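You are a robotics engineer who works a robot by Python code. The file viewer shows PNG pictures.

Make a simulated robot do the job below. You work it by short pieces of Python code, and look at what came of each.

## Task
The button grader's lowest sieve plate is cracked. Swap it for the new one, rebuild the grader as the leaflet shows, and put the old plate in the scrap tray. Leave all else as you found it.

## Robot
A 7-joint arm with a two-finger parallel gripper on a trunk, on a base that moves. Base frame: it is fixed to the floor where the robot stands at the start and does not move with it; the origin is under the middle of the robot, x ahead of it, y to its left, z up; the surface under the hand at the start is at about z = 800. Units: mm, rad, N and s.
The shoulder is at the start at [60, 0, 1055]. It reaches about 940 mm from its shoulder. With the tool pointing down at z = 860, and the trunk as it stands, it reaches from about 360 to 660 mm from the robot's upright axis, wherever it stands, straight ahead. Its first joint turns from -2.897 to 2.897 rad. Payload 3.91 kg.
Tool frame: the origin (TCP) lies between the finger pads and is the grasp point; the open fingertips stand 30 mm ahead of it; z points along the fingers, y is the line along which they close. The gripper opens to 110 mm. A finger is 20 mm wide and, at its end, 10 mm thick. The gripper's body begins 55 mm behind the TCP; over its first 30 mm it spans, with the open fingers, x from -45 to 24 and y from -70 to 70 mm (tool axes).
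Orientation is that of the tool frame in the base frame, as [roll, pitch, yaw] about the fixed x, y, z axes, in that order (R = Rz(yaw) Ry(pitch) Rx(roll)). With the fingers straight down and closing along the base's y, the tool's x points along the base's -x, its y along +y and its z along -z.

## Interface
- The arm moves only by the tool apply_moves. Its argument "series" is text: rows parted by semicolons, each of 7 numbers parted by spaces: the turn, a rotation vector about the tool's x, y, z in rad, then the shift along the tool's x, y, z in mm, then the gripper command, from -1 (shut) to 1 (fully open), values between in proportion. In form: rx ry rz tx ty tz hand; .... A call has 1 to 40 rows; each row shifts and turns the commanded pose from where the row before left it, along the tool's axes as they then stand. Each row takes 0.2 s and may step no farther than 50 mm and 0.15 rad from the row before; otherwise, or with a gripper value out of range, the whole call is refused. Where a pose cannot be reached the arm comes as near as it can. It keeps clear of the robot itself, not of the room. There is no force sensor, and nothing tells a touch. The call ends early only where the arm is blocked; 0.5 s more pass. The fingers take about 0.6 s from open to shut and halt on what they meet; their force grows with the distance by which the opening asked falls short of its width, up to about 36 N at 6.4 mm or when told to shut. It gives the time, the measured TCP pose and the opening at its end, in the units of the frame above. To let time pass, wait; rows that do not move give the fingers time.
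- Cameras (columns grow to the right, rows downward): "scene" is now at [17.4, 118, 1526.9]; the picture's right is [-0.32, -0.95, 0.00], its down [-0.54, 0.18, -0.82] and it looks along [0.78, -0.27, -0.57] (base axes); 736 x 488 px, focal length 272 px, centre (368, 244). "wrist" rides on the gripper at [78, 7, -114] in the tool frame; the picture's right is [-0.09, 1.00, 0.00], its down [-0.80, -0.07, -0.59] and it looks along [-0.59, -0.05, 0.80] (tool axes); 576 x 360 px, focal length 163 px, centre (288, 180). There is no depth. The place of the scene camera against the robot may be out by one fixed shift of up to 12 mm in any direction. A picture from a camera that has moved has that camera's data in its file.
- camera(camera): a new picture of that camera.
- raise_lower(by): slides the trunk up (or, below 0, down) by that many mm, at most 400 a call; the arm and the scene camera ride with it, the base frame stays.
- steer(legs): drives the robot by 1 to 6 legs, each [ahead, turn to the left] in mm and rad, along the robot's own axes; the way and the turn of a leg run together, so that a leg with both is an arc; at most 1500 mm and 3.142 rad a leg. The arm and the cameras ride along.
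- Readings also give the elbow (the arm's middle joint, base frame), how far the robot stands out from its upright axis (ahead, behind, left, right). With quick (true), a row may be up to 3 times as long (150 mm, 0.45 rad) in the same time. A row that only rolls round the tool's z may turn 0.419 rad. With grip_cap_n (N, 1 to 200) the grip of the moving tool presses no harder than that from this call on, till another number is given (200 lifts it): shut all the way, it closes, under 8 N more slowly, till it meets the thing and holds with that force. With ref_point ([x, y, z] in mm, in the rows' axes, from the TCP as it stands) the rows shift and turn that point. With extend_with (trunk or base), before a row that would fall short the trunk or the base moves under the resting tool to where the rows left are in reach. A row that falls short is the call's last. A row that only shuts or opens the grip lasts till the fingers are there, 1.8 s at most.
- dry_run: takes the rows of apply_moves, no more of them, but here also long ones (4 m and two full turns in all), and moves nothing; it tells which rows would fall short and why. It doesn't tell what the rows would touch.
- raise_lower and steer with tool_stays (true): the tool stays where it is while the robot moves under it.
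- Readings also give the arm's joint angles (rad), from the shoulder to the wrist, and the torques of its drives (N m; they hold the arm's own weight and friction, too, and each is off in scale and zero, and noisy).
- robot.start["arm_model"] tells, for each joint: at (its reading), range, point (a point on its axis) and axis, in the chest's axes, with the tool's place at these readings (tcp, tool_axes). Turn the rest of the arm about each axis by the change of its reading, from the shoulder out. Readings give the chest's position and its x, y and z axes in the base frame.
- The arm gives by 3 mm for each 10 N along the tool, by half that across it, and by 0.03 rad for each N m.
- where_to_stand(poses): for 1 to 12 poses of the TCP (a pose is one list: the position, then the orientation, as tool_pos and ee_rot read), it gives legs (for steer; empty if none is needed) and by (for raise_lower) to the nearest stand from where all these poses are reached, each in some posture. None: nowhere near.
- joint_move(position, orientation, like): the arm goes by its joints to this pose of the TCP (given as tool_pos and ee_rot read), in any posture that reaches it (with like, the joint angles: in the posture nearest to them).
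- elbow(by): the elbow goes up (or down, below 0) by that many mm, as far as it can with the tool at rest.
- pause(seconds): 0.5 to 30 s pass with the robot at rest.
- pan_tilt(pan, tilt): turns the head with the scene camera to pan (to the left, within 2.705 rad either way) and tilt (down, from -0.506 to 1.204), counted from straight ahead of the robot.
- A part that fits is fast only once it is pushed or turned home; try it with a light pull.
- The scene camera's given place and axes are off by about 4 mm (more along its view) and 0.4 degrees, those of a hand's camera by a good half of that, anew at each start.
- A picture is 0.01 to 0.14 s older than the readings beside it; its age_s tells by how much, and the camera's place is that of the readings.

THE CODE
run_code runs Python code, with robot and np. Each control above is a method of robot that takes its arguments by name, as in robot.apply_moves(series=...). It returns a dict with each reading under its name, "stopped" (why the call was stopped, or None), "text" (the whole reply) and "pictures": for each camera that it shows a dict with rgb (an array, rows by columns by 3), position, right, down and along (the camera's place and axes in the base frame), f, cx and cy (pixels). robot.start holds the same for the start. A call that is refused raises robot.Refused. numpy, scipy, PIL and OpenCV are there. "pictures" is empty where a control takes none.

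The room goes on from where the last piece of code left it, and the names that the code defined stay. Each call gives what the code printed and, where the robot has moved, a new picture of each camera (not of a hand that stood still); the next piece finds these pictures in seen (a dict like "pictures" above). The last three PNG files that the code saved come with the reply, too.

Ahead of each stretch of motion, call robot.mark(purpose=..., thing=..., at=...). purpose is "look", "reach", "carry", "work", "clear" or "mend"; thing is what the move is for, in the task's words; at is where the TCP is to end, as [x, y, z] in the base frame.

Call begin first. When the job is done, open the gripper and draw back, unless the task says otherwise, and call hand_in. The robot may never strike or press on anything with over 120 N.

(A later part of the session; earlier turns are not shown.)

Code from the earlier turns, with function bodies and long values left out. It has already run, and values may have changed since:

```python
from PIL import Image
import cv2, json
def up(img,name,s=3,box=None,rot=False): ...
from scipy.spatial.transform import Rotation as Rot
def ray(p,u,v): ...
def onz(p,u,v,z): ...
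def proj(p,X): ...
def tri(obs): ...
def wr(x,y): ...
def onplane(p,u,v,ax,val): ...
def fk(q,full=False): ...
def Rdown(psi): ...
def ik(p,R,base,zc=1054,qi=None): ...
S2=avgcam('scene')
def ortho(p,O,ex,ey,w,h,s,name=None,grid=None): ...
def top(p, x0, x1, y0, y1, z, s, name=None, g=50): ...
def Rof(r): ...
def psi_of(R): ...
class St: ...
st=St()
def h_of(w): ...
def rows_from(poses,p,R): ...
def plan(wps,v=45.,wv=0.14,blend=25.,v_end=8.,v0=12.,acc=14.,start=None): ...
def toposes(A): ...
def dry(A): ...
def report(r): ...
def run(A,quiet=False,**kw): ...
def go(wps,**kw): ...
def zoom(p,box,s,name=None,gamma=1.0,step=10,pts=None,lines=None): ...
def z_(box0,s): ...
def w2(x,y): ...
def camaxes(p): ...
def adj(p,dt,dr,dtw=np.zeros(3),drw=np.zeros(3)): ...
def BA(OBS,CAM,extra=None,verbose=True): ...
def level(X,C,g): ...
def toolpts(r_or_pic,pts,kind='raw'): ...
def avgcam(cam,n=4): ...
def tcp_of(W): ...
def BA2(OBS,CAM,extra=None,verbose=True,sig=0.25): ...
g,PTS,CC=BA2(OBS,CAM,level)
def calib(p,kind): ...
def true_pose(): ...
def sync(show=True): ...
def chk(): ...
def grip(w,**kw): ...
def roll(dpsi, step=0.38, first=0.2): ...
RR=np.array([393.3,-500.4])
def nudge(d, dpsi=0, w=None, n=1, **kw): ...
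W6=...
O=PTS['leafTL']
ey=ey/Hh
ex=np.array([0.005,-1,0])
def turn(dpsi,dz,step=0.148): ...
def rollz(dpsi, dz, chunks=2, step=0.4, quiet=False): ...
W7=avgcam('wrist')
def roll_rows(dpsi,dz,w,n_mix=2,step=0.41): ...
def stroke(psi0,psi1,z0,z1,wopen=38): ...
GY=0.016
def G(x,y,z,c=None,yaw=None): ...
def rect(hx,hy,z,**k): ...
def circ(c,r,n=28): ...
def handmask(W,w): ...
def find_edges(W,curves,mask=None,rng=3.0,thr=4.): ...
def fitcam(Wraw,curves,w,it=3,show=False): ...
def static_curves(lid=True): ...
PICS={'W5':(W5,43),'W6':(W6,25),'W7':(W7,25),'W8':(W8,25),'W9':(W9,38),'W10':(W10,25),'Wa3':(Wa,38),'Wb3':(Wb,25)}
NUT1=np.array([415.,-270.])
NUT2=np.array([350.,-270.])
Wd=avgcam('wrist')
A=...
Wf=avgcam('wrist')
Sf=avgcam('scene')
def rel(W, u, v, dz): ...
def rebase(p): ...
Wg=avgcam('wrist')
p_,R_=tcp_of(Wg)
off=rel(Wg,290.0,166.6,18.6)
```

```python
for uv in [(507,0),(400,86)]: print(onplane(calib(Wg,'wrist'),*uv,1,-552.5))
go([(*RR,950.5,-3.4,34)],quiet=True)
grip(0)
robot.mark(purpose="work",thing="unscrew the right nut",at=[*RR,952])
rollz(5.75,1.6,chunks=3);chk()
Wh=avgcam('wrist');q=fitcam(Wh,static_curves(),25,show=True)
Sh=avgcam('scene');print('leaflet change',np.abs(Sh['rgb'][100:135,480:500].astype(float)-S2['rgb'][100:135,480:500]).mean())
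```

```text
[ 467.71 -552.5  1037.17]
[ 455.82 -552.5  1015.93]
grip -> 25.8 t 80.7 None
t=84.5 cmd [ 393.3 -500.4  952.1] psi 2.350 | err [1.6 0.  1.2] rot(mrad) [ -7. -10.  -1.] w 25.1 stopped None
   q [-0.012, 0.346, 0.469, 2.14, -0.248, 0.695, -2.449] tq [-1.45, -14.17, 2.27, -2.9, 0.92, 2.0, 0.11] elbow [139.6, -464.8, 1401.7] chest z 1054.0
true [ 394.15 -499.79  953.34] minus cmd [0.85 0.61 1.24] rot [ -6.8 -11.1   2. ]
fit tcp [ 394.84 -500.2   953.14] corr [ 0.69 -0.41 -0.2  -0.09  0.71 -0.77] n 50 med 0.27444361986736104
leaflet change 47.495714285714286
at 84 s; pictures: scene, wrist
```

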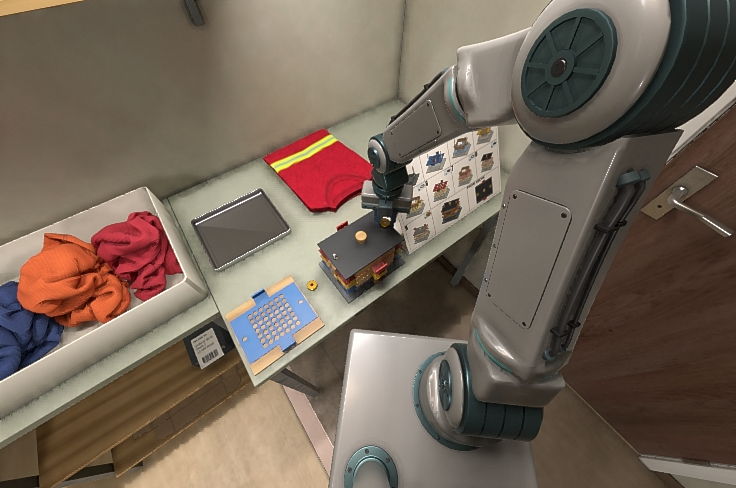

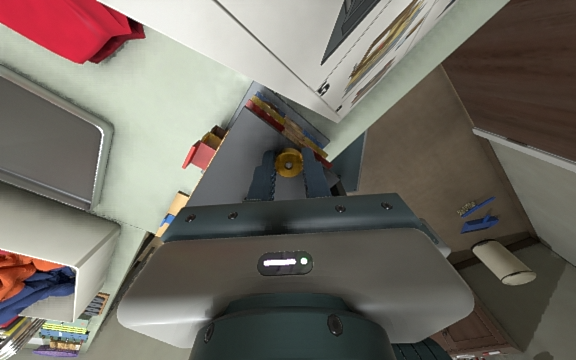

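```python
PICS['Wh']=(Wh,25)
a1=zoom(S2,(370,130,520,270),6);a2=zoom(Sh,(370,130,520,270),6)
Image.fromarray(np.hstack([a1,a2])).save('a.png')
def shift(A,B,box):
    x0,y0,x1,y1=box
    f=lambda p:cv2.cvtColor(p['rgb'][y0:y1,x0:x1],cv2.COLOR_RGB2GRAY).astype(np.float32)
    M=np.eye(2,3,dtype=np.float32);cc,M=cv2.findTransformECC(f(A),f(B),M,cv2.MOTION_TRANSLATION);return M[:,2],cc
print('leaflet',shift(S2,Sh,(420,160,495,235)),'board',shift(S2,Sh,(222,290,300,380)),'grader',shift(S2,Sh,(316,262,400,308)))
```

```text
leaflet (array([-0.19, -0.34], dtype=float32), 0.9741961010472495) board (array([-0.12, -0.19], dtype=float32), 0.9960061607763062) grader (array([ 0.4 , -0.37], dtype=float32), 0.9751645799529325)
at 84 s; pictures: a.png
```

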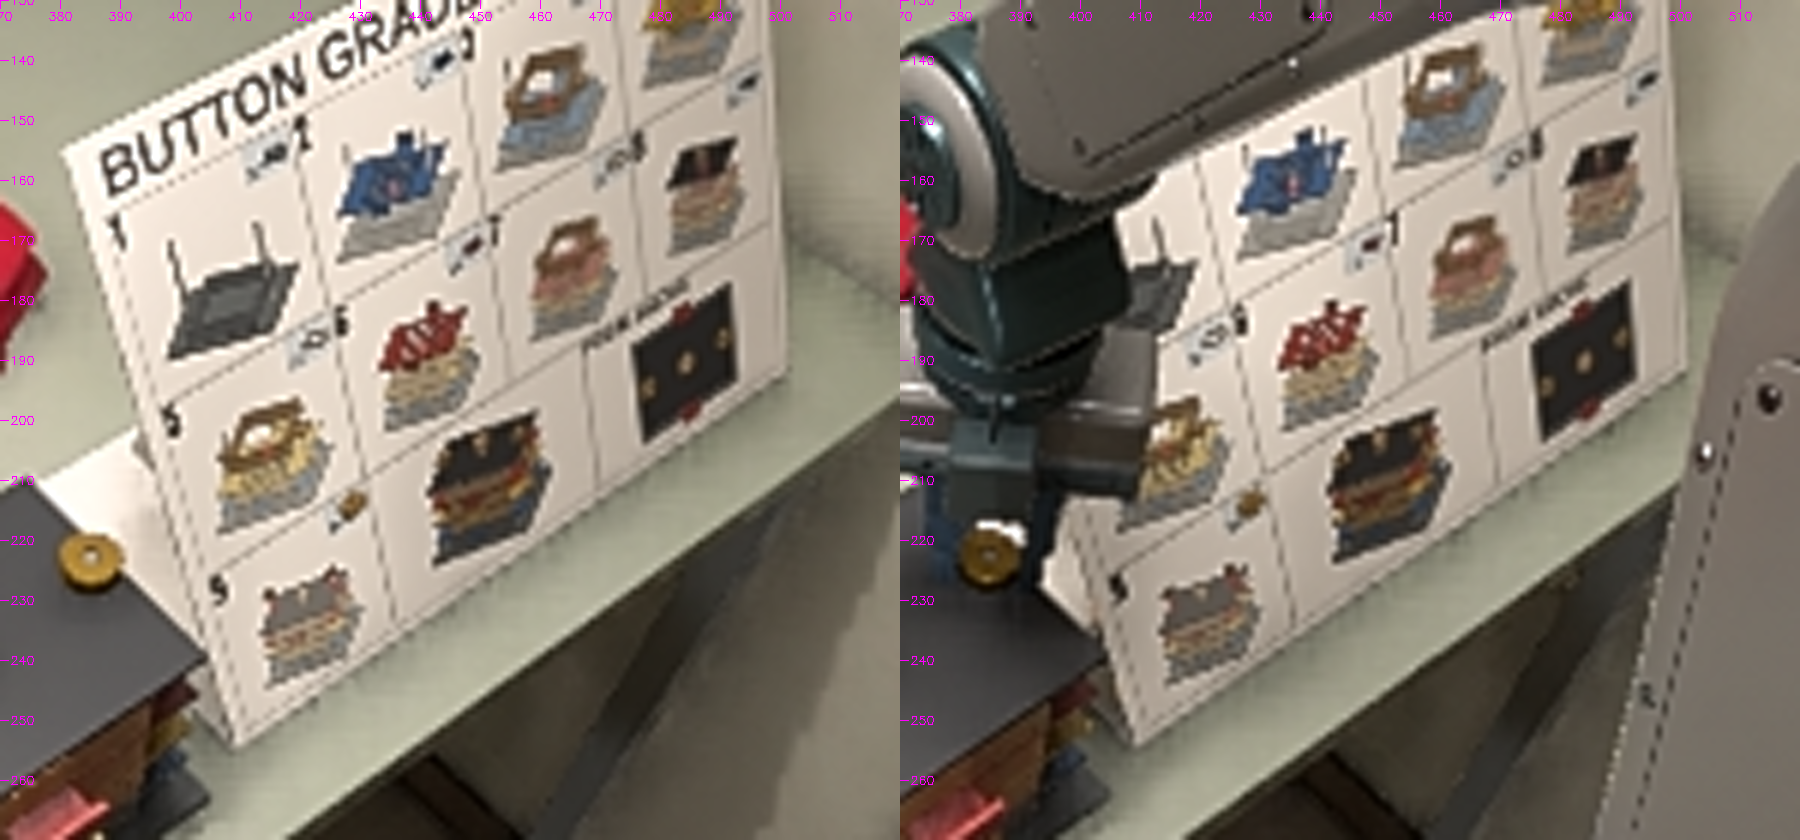

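```python
def stroke2(psi0,psi1,z0,z1,wopen=38,dxy=(0,0),pic=True):
    grip(wopen)
    # wind back, the first row also takes up the small centring shift
    rows=roll_rows(psi0-st.psi,z0-st.p[2],wopen)
    d=st.R.T@np.array([dxy[0],dxy[1],0.]);f=rows[0].split();f[3]='%.3f'%d[0];f[4]='%.3f'%d[1];rows[0]=' '.join(f)
    r=robot.apply_moves(series=';'.join(rows));assert not r['stopped'],r['text']
    st.R=st.R@Rot.from_euler('z',-(psi0-st.psi)).as_matrix();st.psi=psi0;st.p[2]=z0;st.last=r
    Wa=avgcam('wrist',2)
    grip(0);rollz(psi1-psi0,z1-z0,chunks=3)
    Wb=avgcam('wrist',2)
    return Wa,Wb
out=[]
Wa,Wb=stroke2(-3.4,2.35,951.3,952.7,dxy=(1.2,-0.6));out+=[Wa,Wb]
tq=st.last['joint torques']
if abs(tq[5])<1.5:
    for k in (2,3):
        Wa,Wb=stroke2(-3.4,2.35,950.2+1.15*k,951.6+1.15*k);out+=[Wa,Wb]
ims=[zoom(calib(w,'wrist'),(268,145,310,187),8,None,0.6) for w in out]
Image.fromarray(np.hstack(ims)).save('a.png')
```

```text
grip -> 37.9 t 85.0 None
grip -> 26.6 t 89.4 None
t=93.3 cmd [ 393.3 -500.4  952.7] psi 2.350 | err [-0.9 -1.6  0. ] rot(mrad) [-2. -6. 12.] w 26.4 stopped None
   q [-0.005, 0.349, 0.48, 2.136, -0.248, 0.702, -2.463] tq [0.03, -14.24, 0.55, -4.53, -0.49, 0.48, 0.08] elbow [135.7, -467.9, 1401.8] chest z 1053.8
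grip -> 38.7 t 93.8 None
grip -> 26.9 t 98.1 None
t=102.6 cmd [ 393.3 -500.4  953.9] psi 2.350 | err [ 0.  -0.5 -0.9] rot(mrad) [-2. -2. 12.] w 26.9 stopped None
   q [-0.038, 0.346, 0.442, 2.135, -0.229, 0.702, -2.477] tq [-0.92, -18.93, 2.26, -5.66, 0.53, 0.29, 0.08] elbow [139.2, -460.9, 1400.4] chest z 1055.5
grip -> 37.8 t 103.4 None
grip -> 25.1 t 108.3 None
t=112.2 cmd [ 393.3  -500.4   955.05] psi 2.350 | err [ 0.9   0.   -0.55] rot(mrad) [-3. -1. 12.] w 25.1 stopped None
   q [-0.014, 0.346, 0.469, 2.133, -0.239, 0.709, -2.47] tq [-0.34, -15.53, 1.89, -5.13, 0.19, -0.33, 0.04] elbow [140.3, -465.1, 1401.3] chest z 1054.8
at 112 s; pictures: scene, wrist
```

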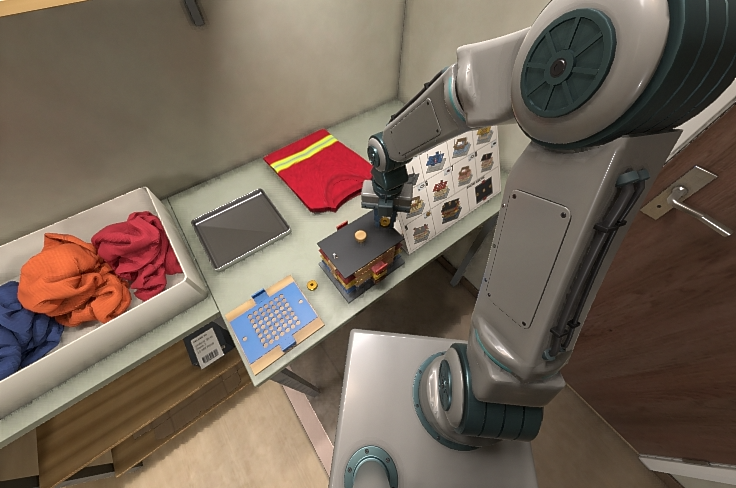

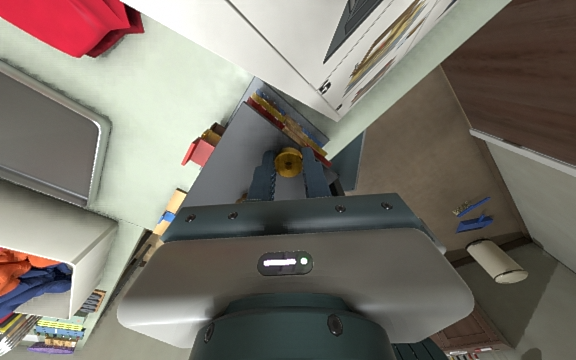

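```python
robot.mark(purpose="work",thing="unscrew the right nut",at=[*RR,959])
Wa,Wb=stroke2(-3.4,2.35,954.9,959.0);chk()
ims=[zoom(calib(w,'wrist'),(268,145,310,187),10,None,0.6) for w in out+[Wa,Wb]]
Image.fromarray(np.vstack([np.hstack(ims[0::2]),np.hstack(ims[1::2])])).save('a.png')
for w in (out[-1],Wb): q=fitcam(w,static_curves(),25,show=True)
```

```text
grip -> 37.9 t 112.7 None
grip -> 26.7 t 116.9 None
t=120.7 cmd [ 393.3 -500.4  959. ] psi 2.350 | err [-0.3  0.2  0. ] rot(mrad) [-4. -5. 15.] w 26.3 stopped None
   q [-0.014, 0.337, 0.471, 2.131, -0.237, 0.717, -2.47] tq [-0.47, -15.39, 1.55, -5.64, -0.05, -0.03, 0.07] elbow [136.1, -459.0, 1402.1] chest z 1055.2
true [ 392.32 -498.97  959.64] minus cmd [-0.98  1.43  0.64] rot [-3.7 -0.9 14.6]
fit tcp [ 391.64 -498.94  955.25] corr [-0.61  1.34  0.26  0.34 -0.37 -4.3 ] n 53 med 0.15421934699773385
fit tcp [ 391.66 -498.06  959.95] corr [-0.66  0.91  0.32  0.46 -0.48 -2.74] n 57 med 0.2028442973603863
at 121 s; pictures: scene, wrist, a.png
```

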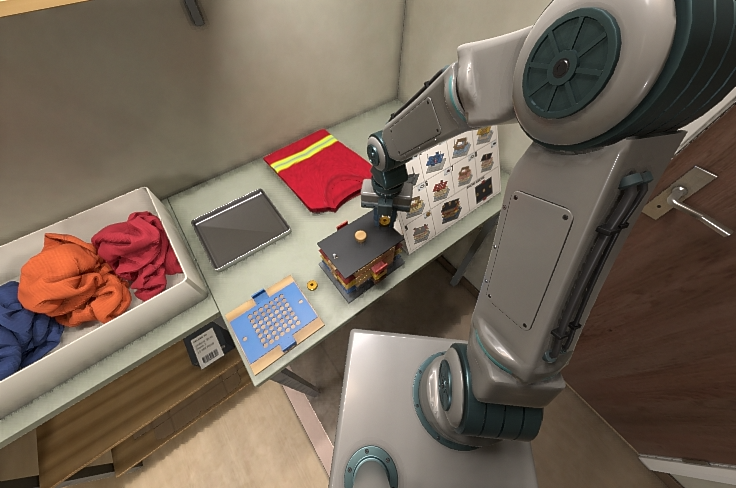

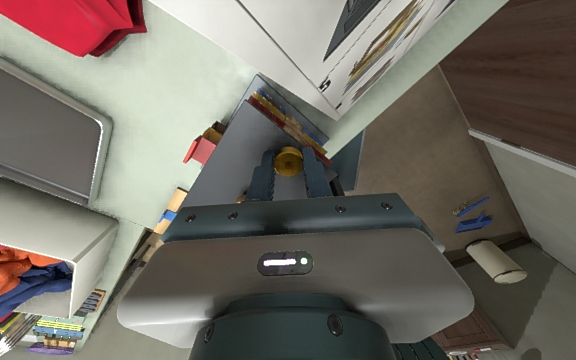

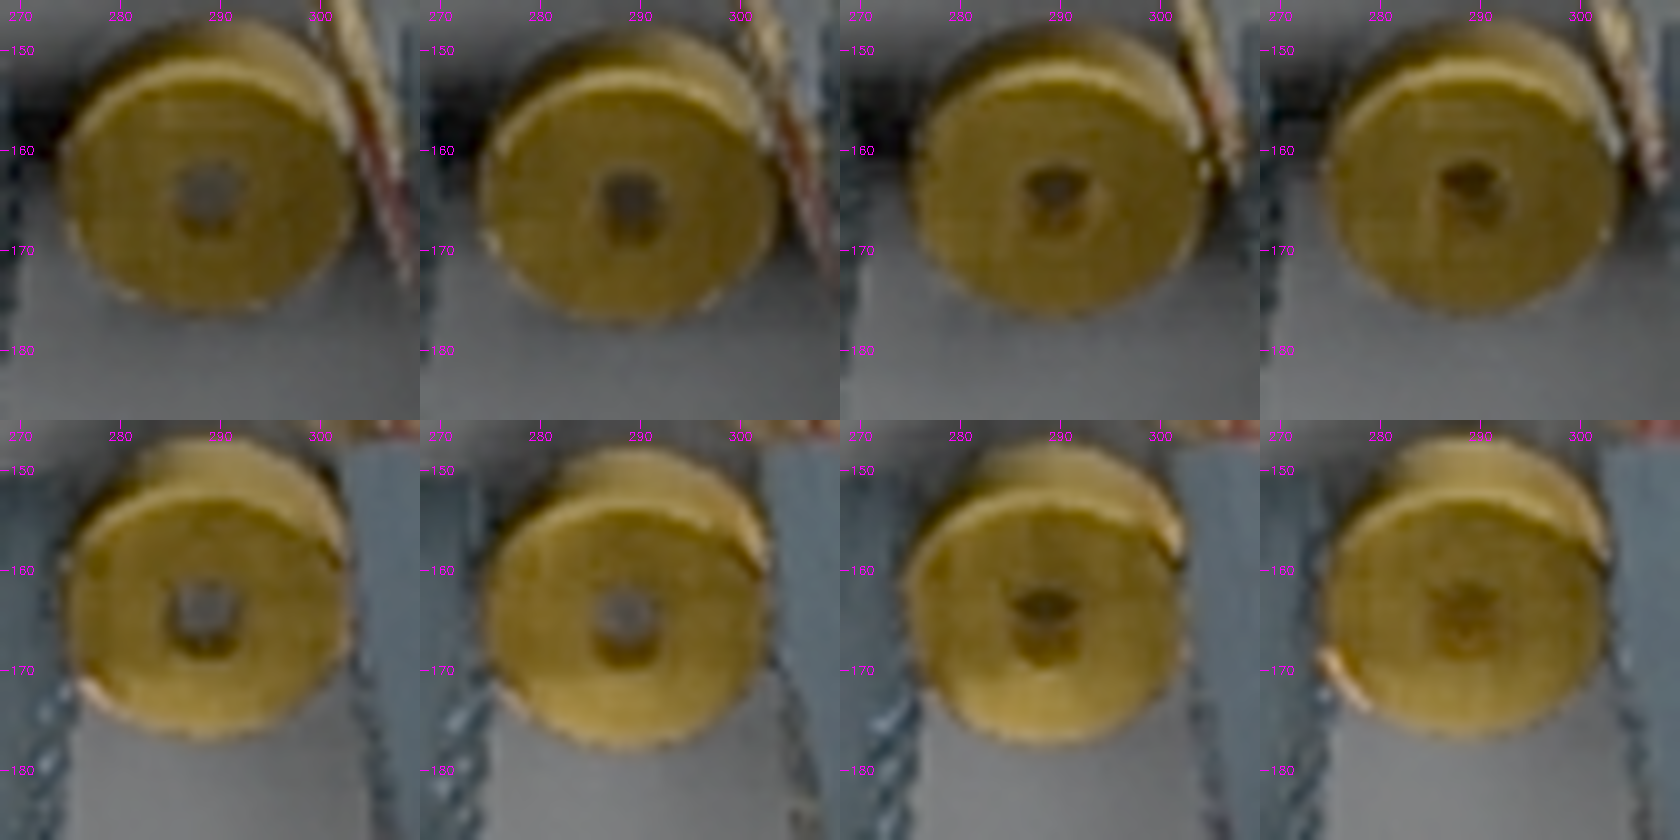

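```python
def resync(n=1,pos=True):
    # belief <- mean of the move's reading and the camera's pose
    p,R=true_pose();Rm=Rof(st.last);pm=np.array(st.last['tool_pos'])
    Rn=Rot.from_matrix(np.array([R,Rm])).mean().as_matrix()
    print('resync d',(p+pm)/2-st.p,(Rot.from_matrix(Rn@st.R.T).as_rotvec()*1000).round(1))
    if pos: st.p=(p+pm)/2
    st.R=Rn;ps=psi_of(Rn);st.psi=ps+2*np.pi*np.round((st.psi-ps)/(2*np.pi))
robot.mark(purpose="carry",thing="right nut, to the table",at=[*NUT2,828])
A=plan([(*RR,975,2.33,0,8),(*RR,998,2.0,0),(*NUT2,990,-0.6,0),(*NUT2,900,-1.571,0),(*NUT2,838,-1.571,0,20),(*NUT2,826,-1.571,0,5)],blend=[4,15,35,20,3],wv=0.148,v0=4,v_end=3)
print(len(A),dry(A));r=run(A);chk()
Wi=avgcam('wrist');q=fitcam(Wi,static_curves(False),25,show=True)
```

```text
35 every row is in reach
t=127.9 cmd [ 350. -270.  826.] psi -1.571 | err [-4.1  0.1  3.4] rot(mrad) [-0.  1. 14.] w 26.3 stopped None
   q [-0.974, 0.536, 0.063, 2.347, -0.126, 0.264, 1.96] tq [-0.29, -11.26, 0.56, -1.95, 0.14, -0.27, 0.09] elbow [228.0, -314.6, 1363.4] chest z 1055.3
true [ 345.88 -270.42  829.23] minus cmd [-4.12 -0.42  3.23] rot [-3.1 -1.5 11.8]
fit tcp [ 347.06 -269.02  828.57] corr [ 1.18  1.4  -0.66 -0.27 17.47 -0.22] n 57 med 0.15194465611804112
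at 128 s; pictures: scene, wrist
```

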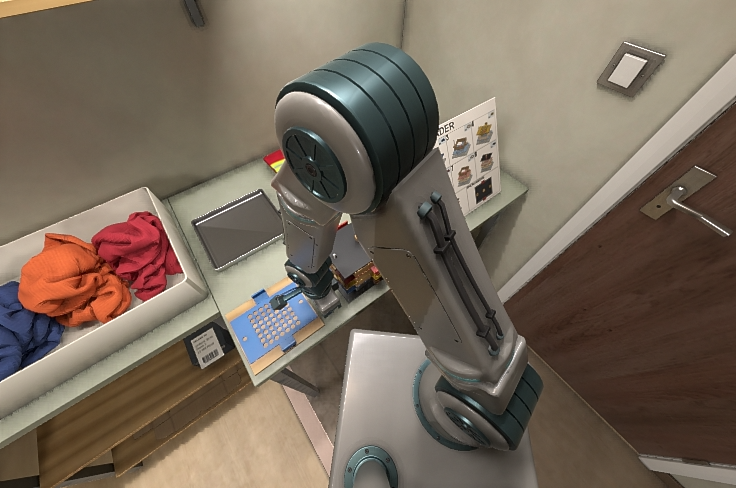

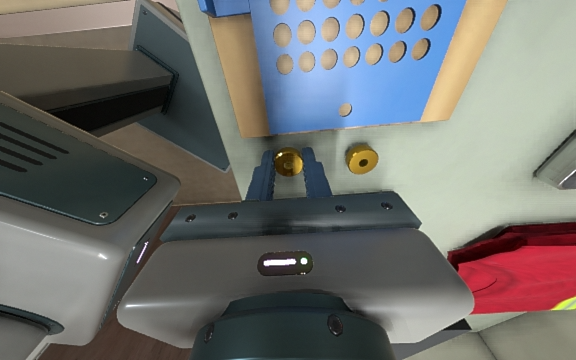

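```python
PICS['Wi']=(Wi,26)
NUT2=np.array([346.2,-270.1]);NUT1=np.array([416.3,-271.3])
ims=[top(calib(W,'wrist'),460,680,-460,-140,z,2.8,g=20) for W,z in ((Wd,814),(Wd,796),(W7,814),(W6,796))]
Image.fromarray(np.vstack([np.hstack(ims[:2]),np.hstack(ims[2:])])).save('a.png')
_=top(CC['S2'],440,860,-500,-40,812,3,'b.png',g=20)
```

```text
at 128 s; pictures: a.png, b.png
```

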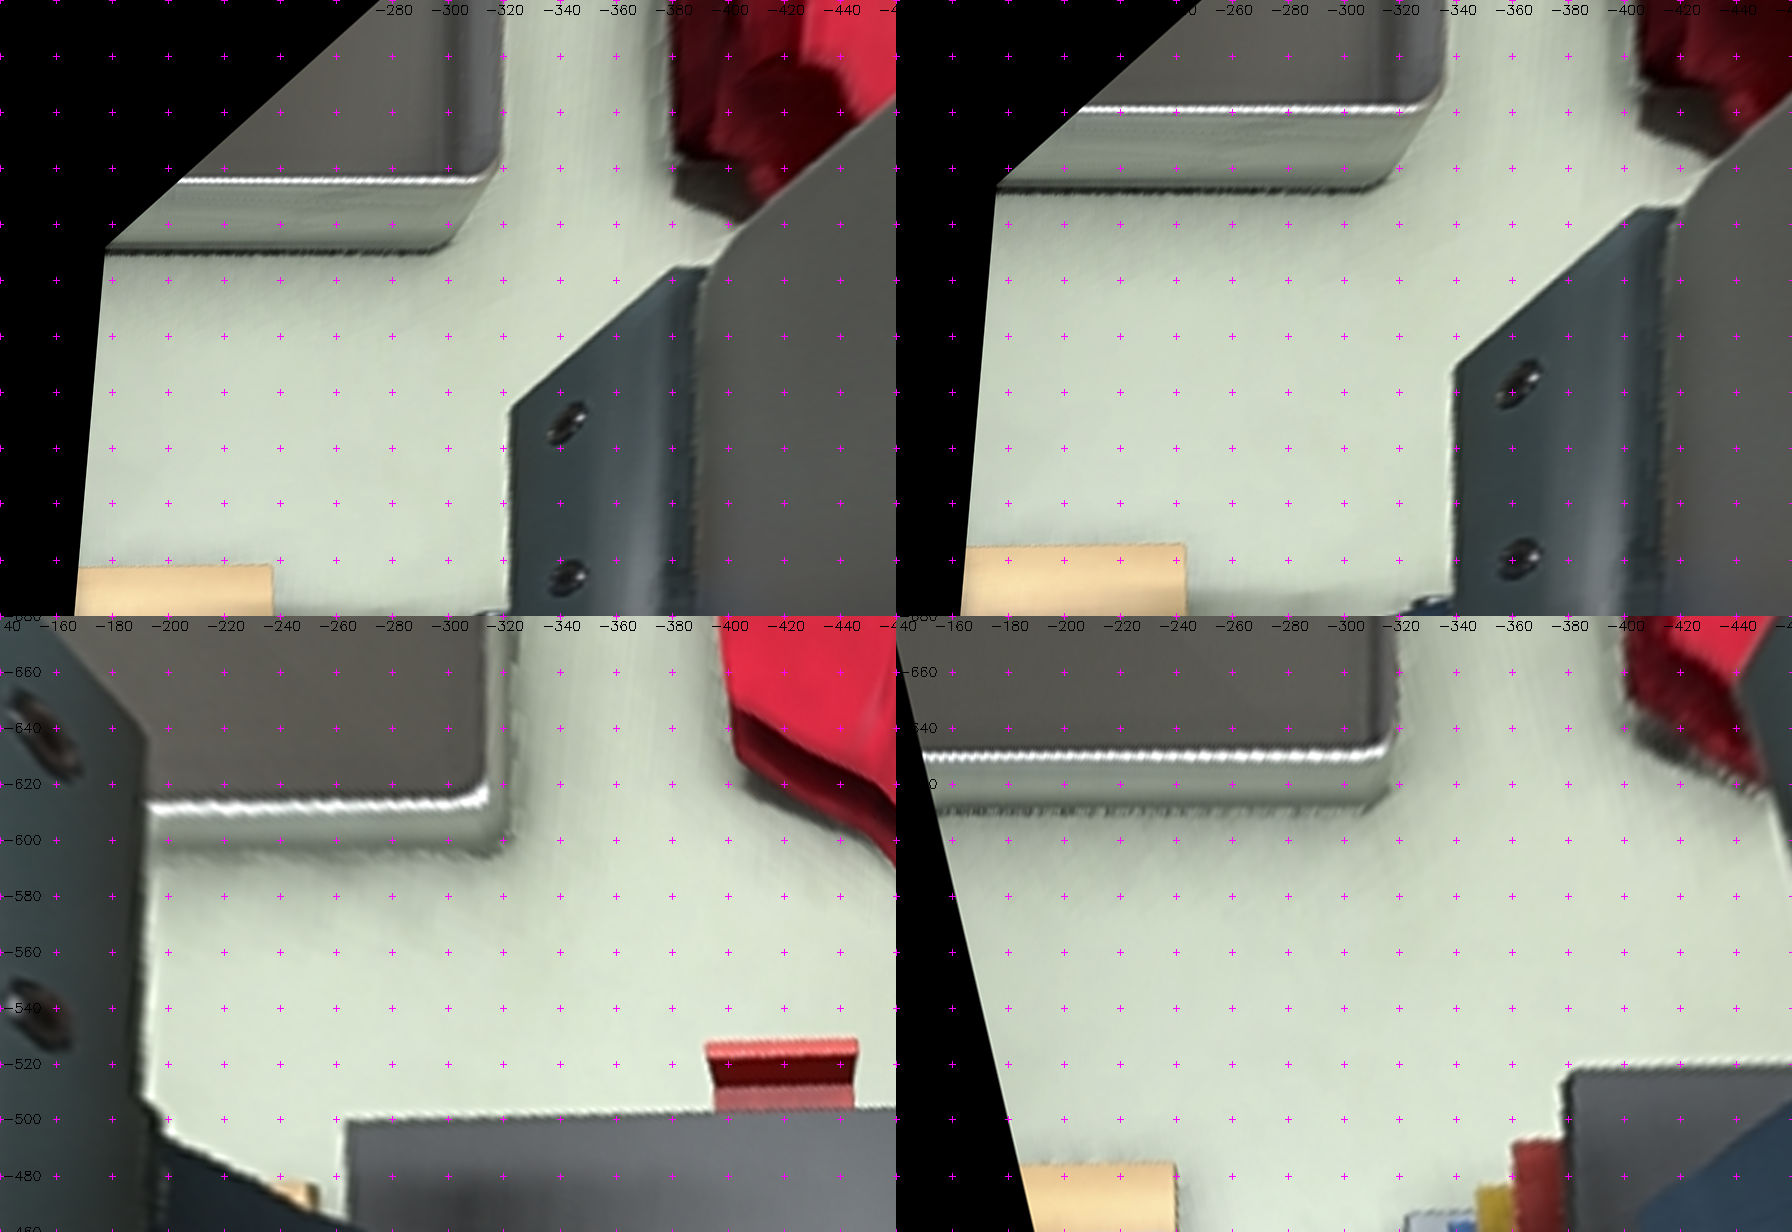

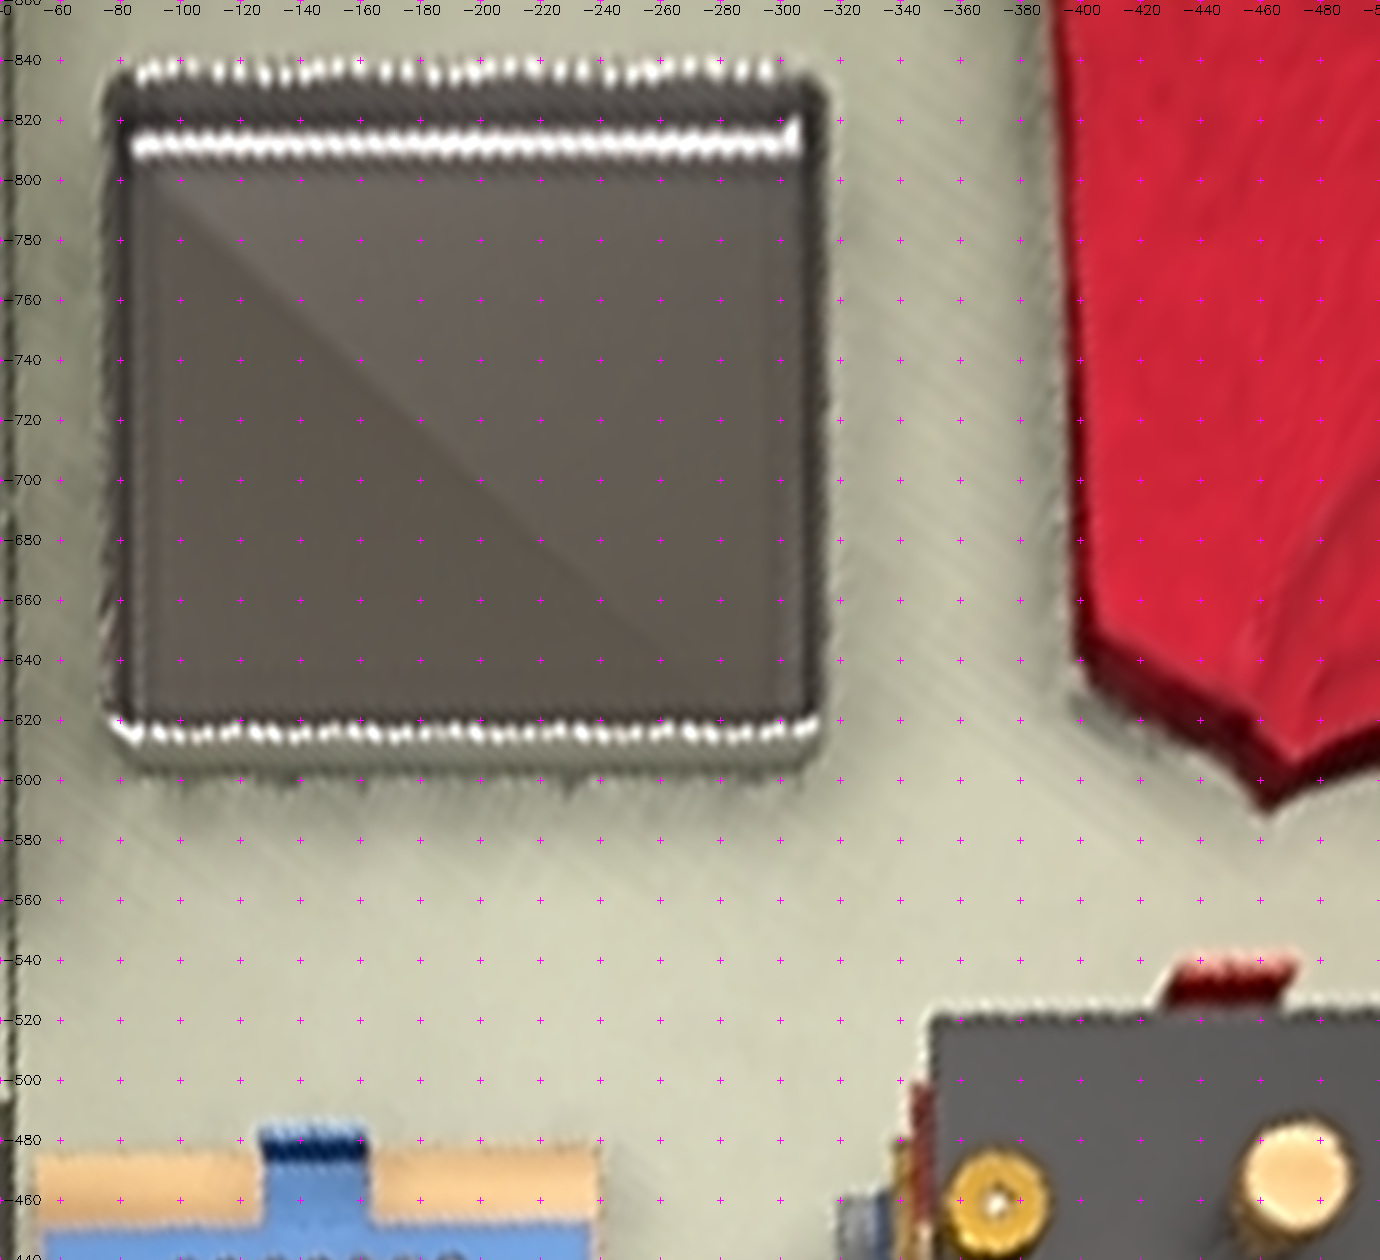

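```python
robot.mark(purpose="clear",thing="right nut",at=[*NUT2,860])
resync(pos=False);st.p=np.array([346.0,-270.2,826.])
nudge([0,0,3.0],w=0,quiet=True);grip(40)
KN=PTS['knob'][:2].copy()
robot.mark(purpose="reach",thing="lid, by its knob",at=[*KN,952])
A=plan([(*NUT2,900,-1.56,42),(352,-285,995,-0.9,44),(*KN,997,GY,44),(*KN,980,GY,44,15)],blend=[20,45,10],wv=0.148)
print(len(A),dry(A));r=run(A)
Wj=avgcam('wrist');q=fitcam(Wj,static_curves(),44,show=True);resync()
p_,R_=tcp_of(Wj)
_=zoom(calib(Wj,'wrist'),(180,70,400,220),7,'a.png',0.7,pts=[PTS['rodR'],PTS['rodL'],PTS['knob'],p_+R_@[0,0,st.p[2]-942.4]])
```

```text
resync d [-4.11 -0.16  3.32] [-1.5 -0.5 13.1]
grip -> 40.5 t 128.9 None
15 every row is in reach
t=132.4 cmd [ 392.33 -422.32  980.  ] psi 0.016 | err [ 2.47 -0.58  1.1 ] rot(mrad) [ 1.  1. -3.] w 43.5 stopped None
   q [-0.412, 0.236, 0.22, 2.161, -0.073, 0.756, -0.082] tq [-0.55, -14.81, 0.54, -4.98, -0.19, 0.06, 0.11] elbow [127.7, -401.8, 1417.2] chest z 1055.3
fit tcp [ 393.81 -420.94  980.28] corr [-0.41  0.81  0.53 -2.11 -1.11 -2.45] n 226 med 0.20248978155533012
resync d [ 2.18 -0.    0.43] [ 0.4  0.8 -3.1]
at 132 s; pictures: scene, wrist, a.png
```

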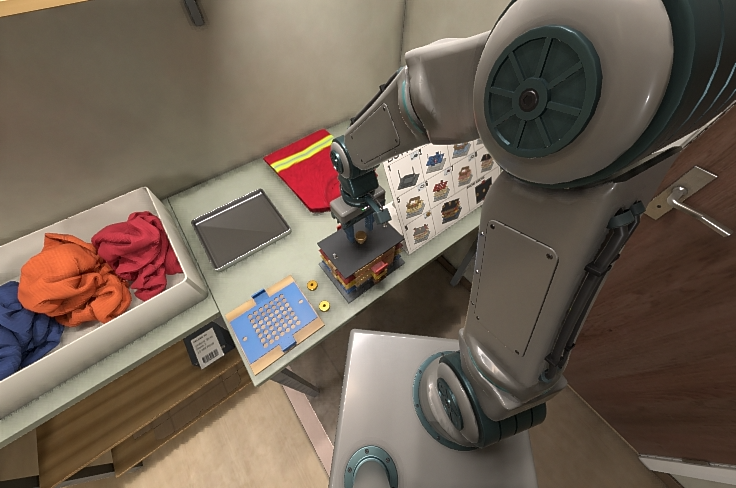

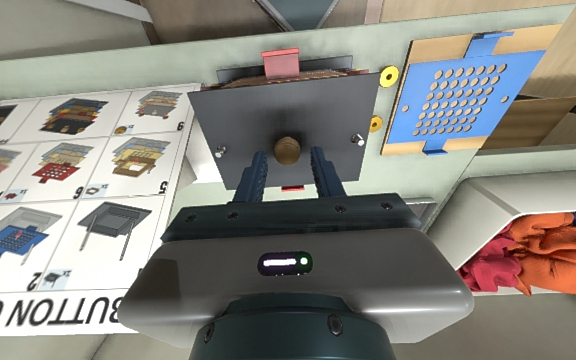

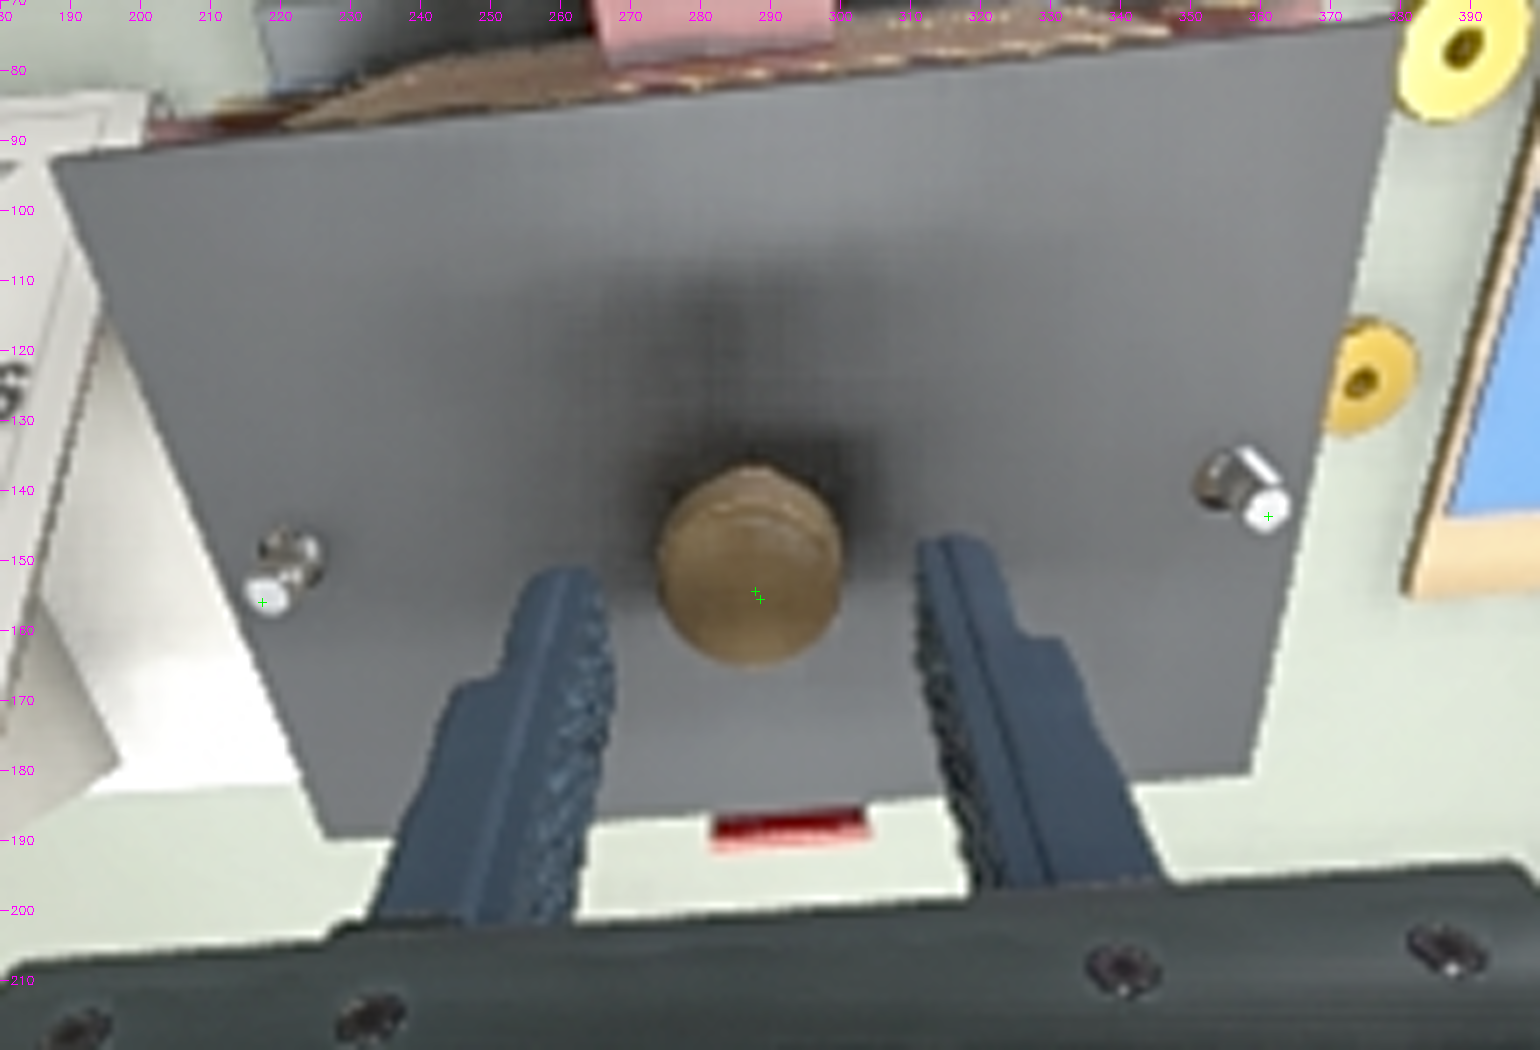

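```python
PICS['Wj']=(Wj,44)
Image.fromarray(ortho(calib(Wj,'wrist'),O+np.array([-3,0,1.5]),ex,ey,260,305,5)).save('b.png')
rebase([393.9,-421.3,980.4])
go([(*KN,965,GY,42),(*KN,951,GY,38)],v=14,v_end=5,blend=5)
grip(0)
Wk=avgcam('wrist');q=fitcam(Wk,static_curves(),26,show=True)
robot.mark(purpose="carry",thing="lid, off the rods",at=[*KN,985])
go([(*KN,985,GY,0)],v=10,v0=4,v_end=8)
Wl=avgcam('wrist');chk()
Image.fromarray(np.vstack([zoom(calib(W,'wrist'),(160,70,420,210),6,None,0.7) for W in (Wk,Wl)])).save('a.png')
```

```text
t=133.7 cmd [ 392.33 -422.32  951.  ] psi 0.016 | err [-0.33 -1.48  1.7 ] rot(mrad) [1. 3. 4.] w 37.8 stopped None
   q [-0.421, 0.288, 0.211, 2.196, -0.098, 0.67, -0.066] tq [-0.39, -15.79, 0.54, -4.68, -0.03, 0.15, 0.1] elbow [148.3, -405.5, 1409.9] chest z 1055.3
grip -> 26.7 t 134.3 None
fit tcp [ 391.53 -422.29  951.07] corr [-0.05 -0.2  -0.73 -1.73 -0.11 -1.81] n 208 med 0.24326131284364963
t=135.5 cmd [ 392.33 -422.32  985.  ] psi 0.016 | err [-1.23 -1.08  2.  ] rot(mrad) [1. 3. 4.] w 26.7 stopped None
   q [-0.408, 0.218, 0.223, 2.164, -0.07, 0.768, -0.089] tq [-0.62, -15.16, 0.73, -5.78, 0.03, 0.25, 0.11] elbow [122.2, -398.9, 1418.7] chest z 1055.2
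true [ 391.76 -422.58  985.73] minus cmd [-0.57 -0.26  0.73] rot [-1.3  2.2  2.8]
at 135 s; pictures: scene, wrist, b.png, a.png
```

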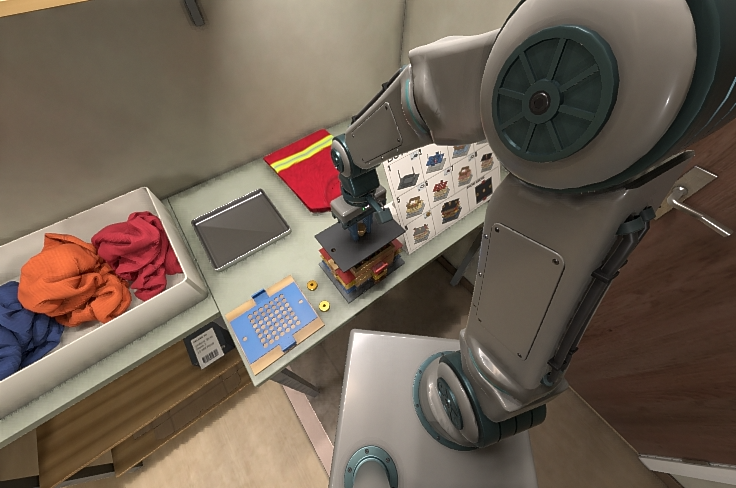

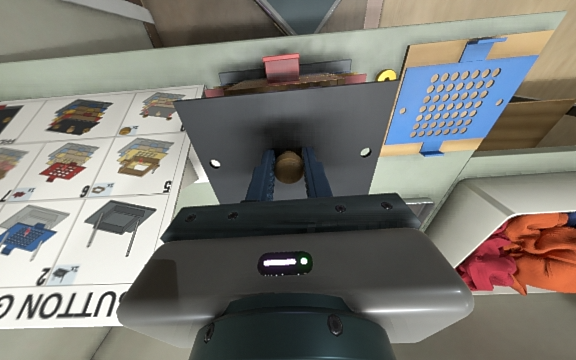

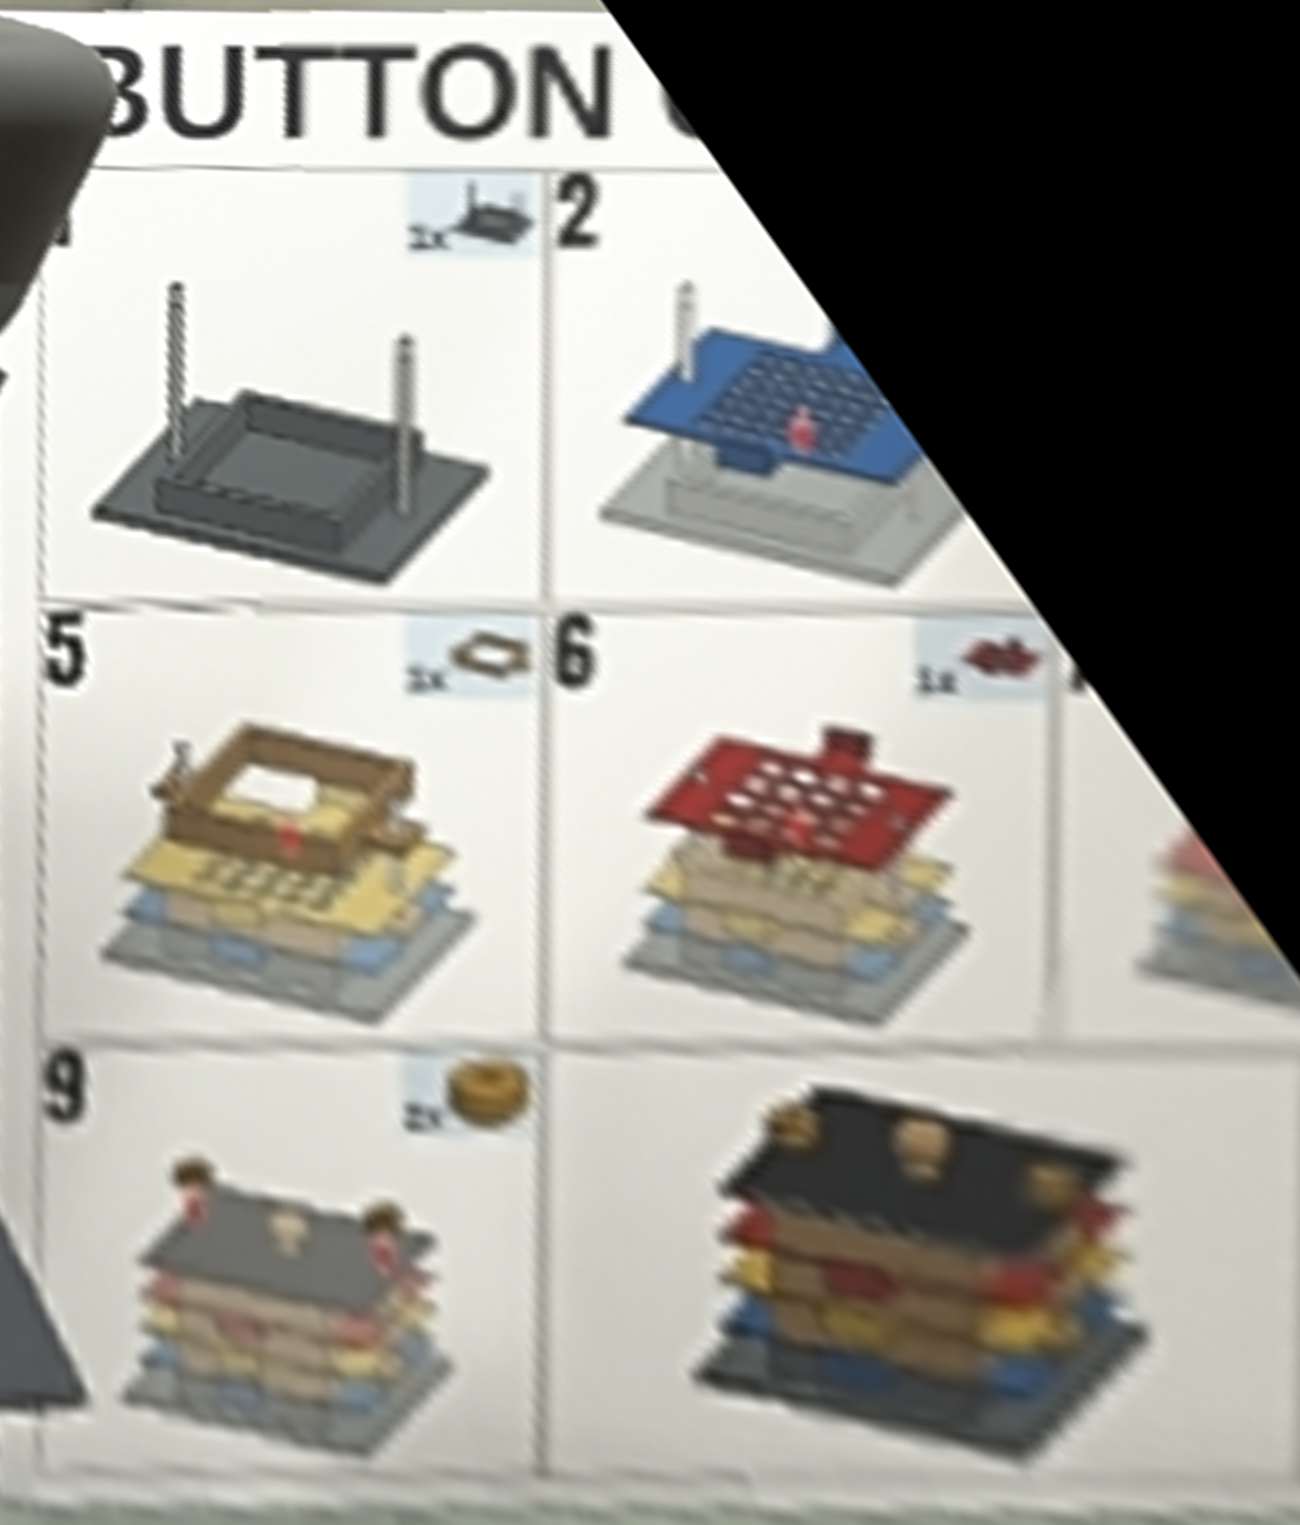

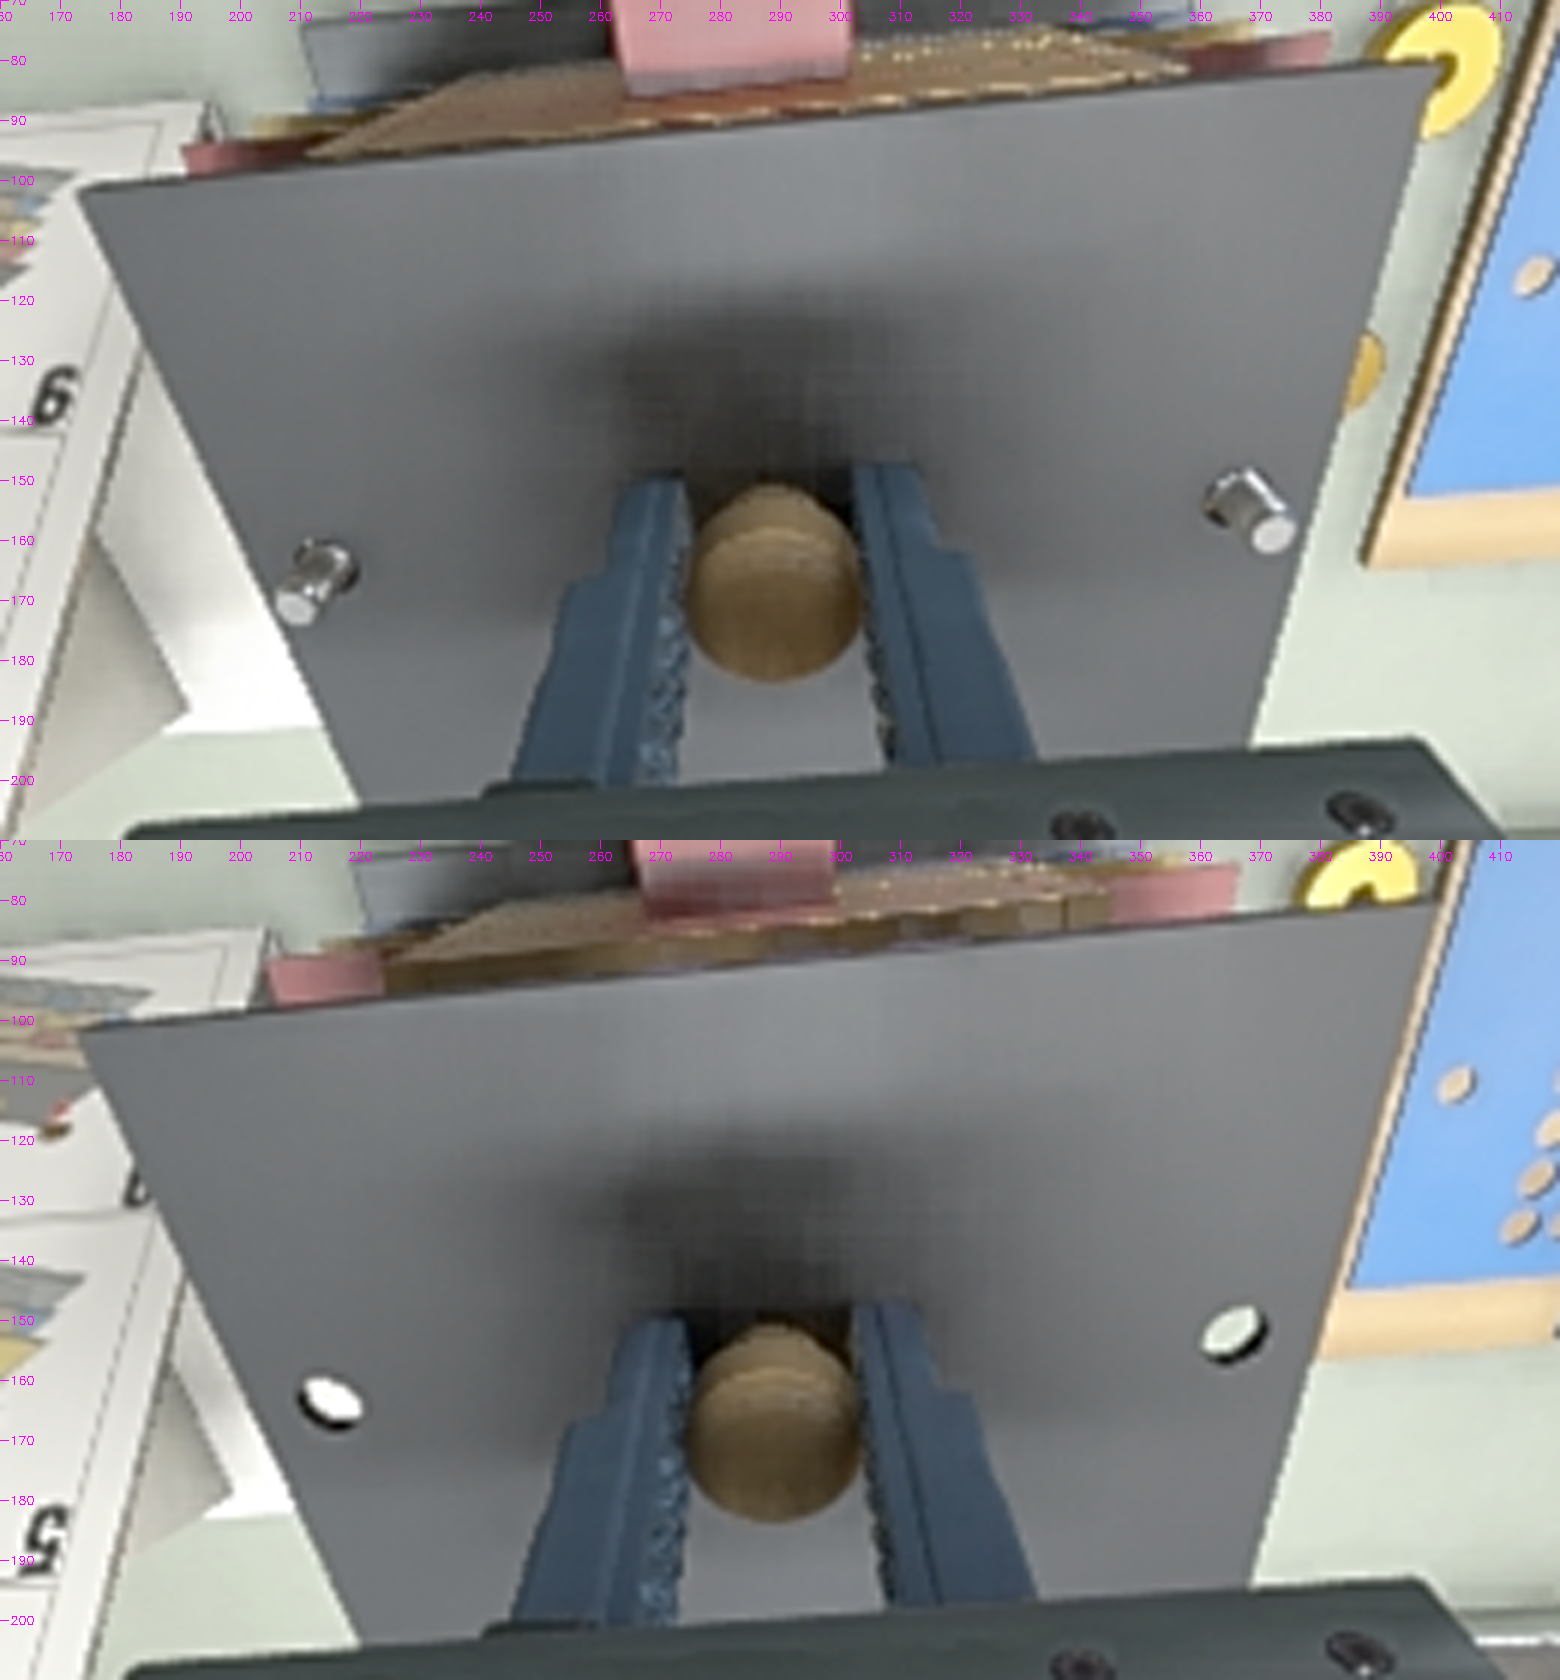

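```python
PICS['Wk']=(Wk,26);PICS['Wl']=(Wl,26)
resync()
LID=np.array([546.,-336.]);LIDY=0.07
robot.mark(purpose="carry",thing="lid, to the table behind the grader",at=[*LID,834])
A=plan([(553,-338,992,LIDY,0),(549,-336,900,LIDY,0,30),(*LID,862,LIDY,0,20)],blend=[35,10]);print(dry(A));r=run(A)
Wm=avgcam('wrist');Sm=avgcam('scene');resync()
def lidlines(c,yaw,z): return [np.vstack(rect(62,92,z,c=c,yaw=yaw))]
_=zoom(calib(Wm,'wrist'),(120,30,460,230),5,'a.png',0.8,lines=lidlines(st.p[:2],LIDY,796))
_=zoom(calib(Sm,'scene'),(230,180,400,320),8,'b.png',lines=lidlines(st.p[:2],LIDY,796))
```

```text
resync d [-0.9  -0.67  1.37] [-0.4  2.6  3.2]
every row is in reach
t=137.8 cmd [ 546. -336.  862.] psi 0.070 | err [1.1 1.7 3.2] rot(mrad) [-5. -9.  1.] w 27.1 stopped None
   q [-0.667, 0.745, 0.202, 1.7, -0.22, 0.71, 0.166] tq [0.71, -24.75, 0.49, -5.24, -0.38, -0.08, 0.07] elbow [292.0, -384.7, 1307.9] chest z 1055.3
resync d [0.86 0.87 3.39] [-5.4 -9.6 -0.3]
at 138 s; pictures: scene, wrist, a.png, b.png
```

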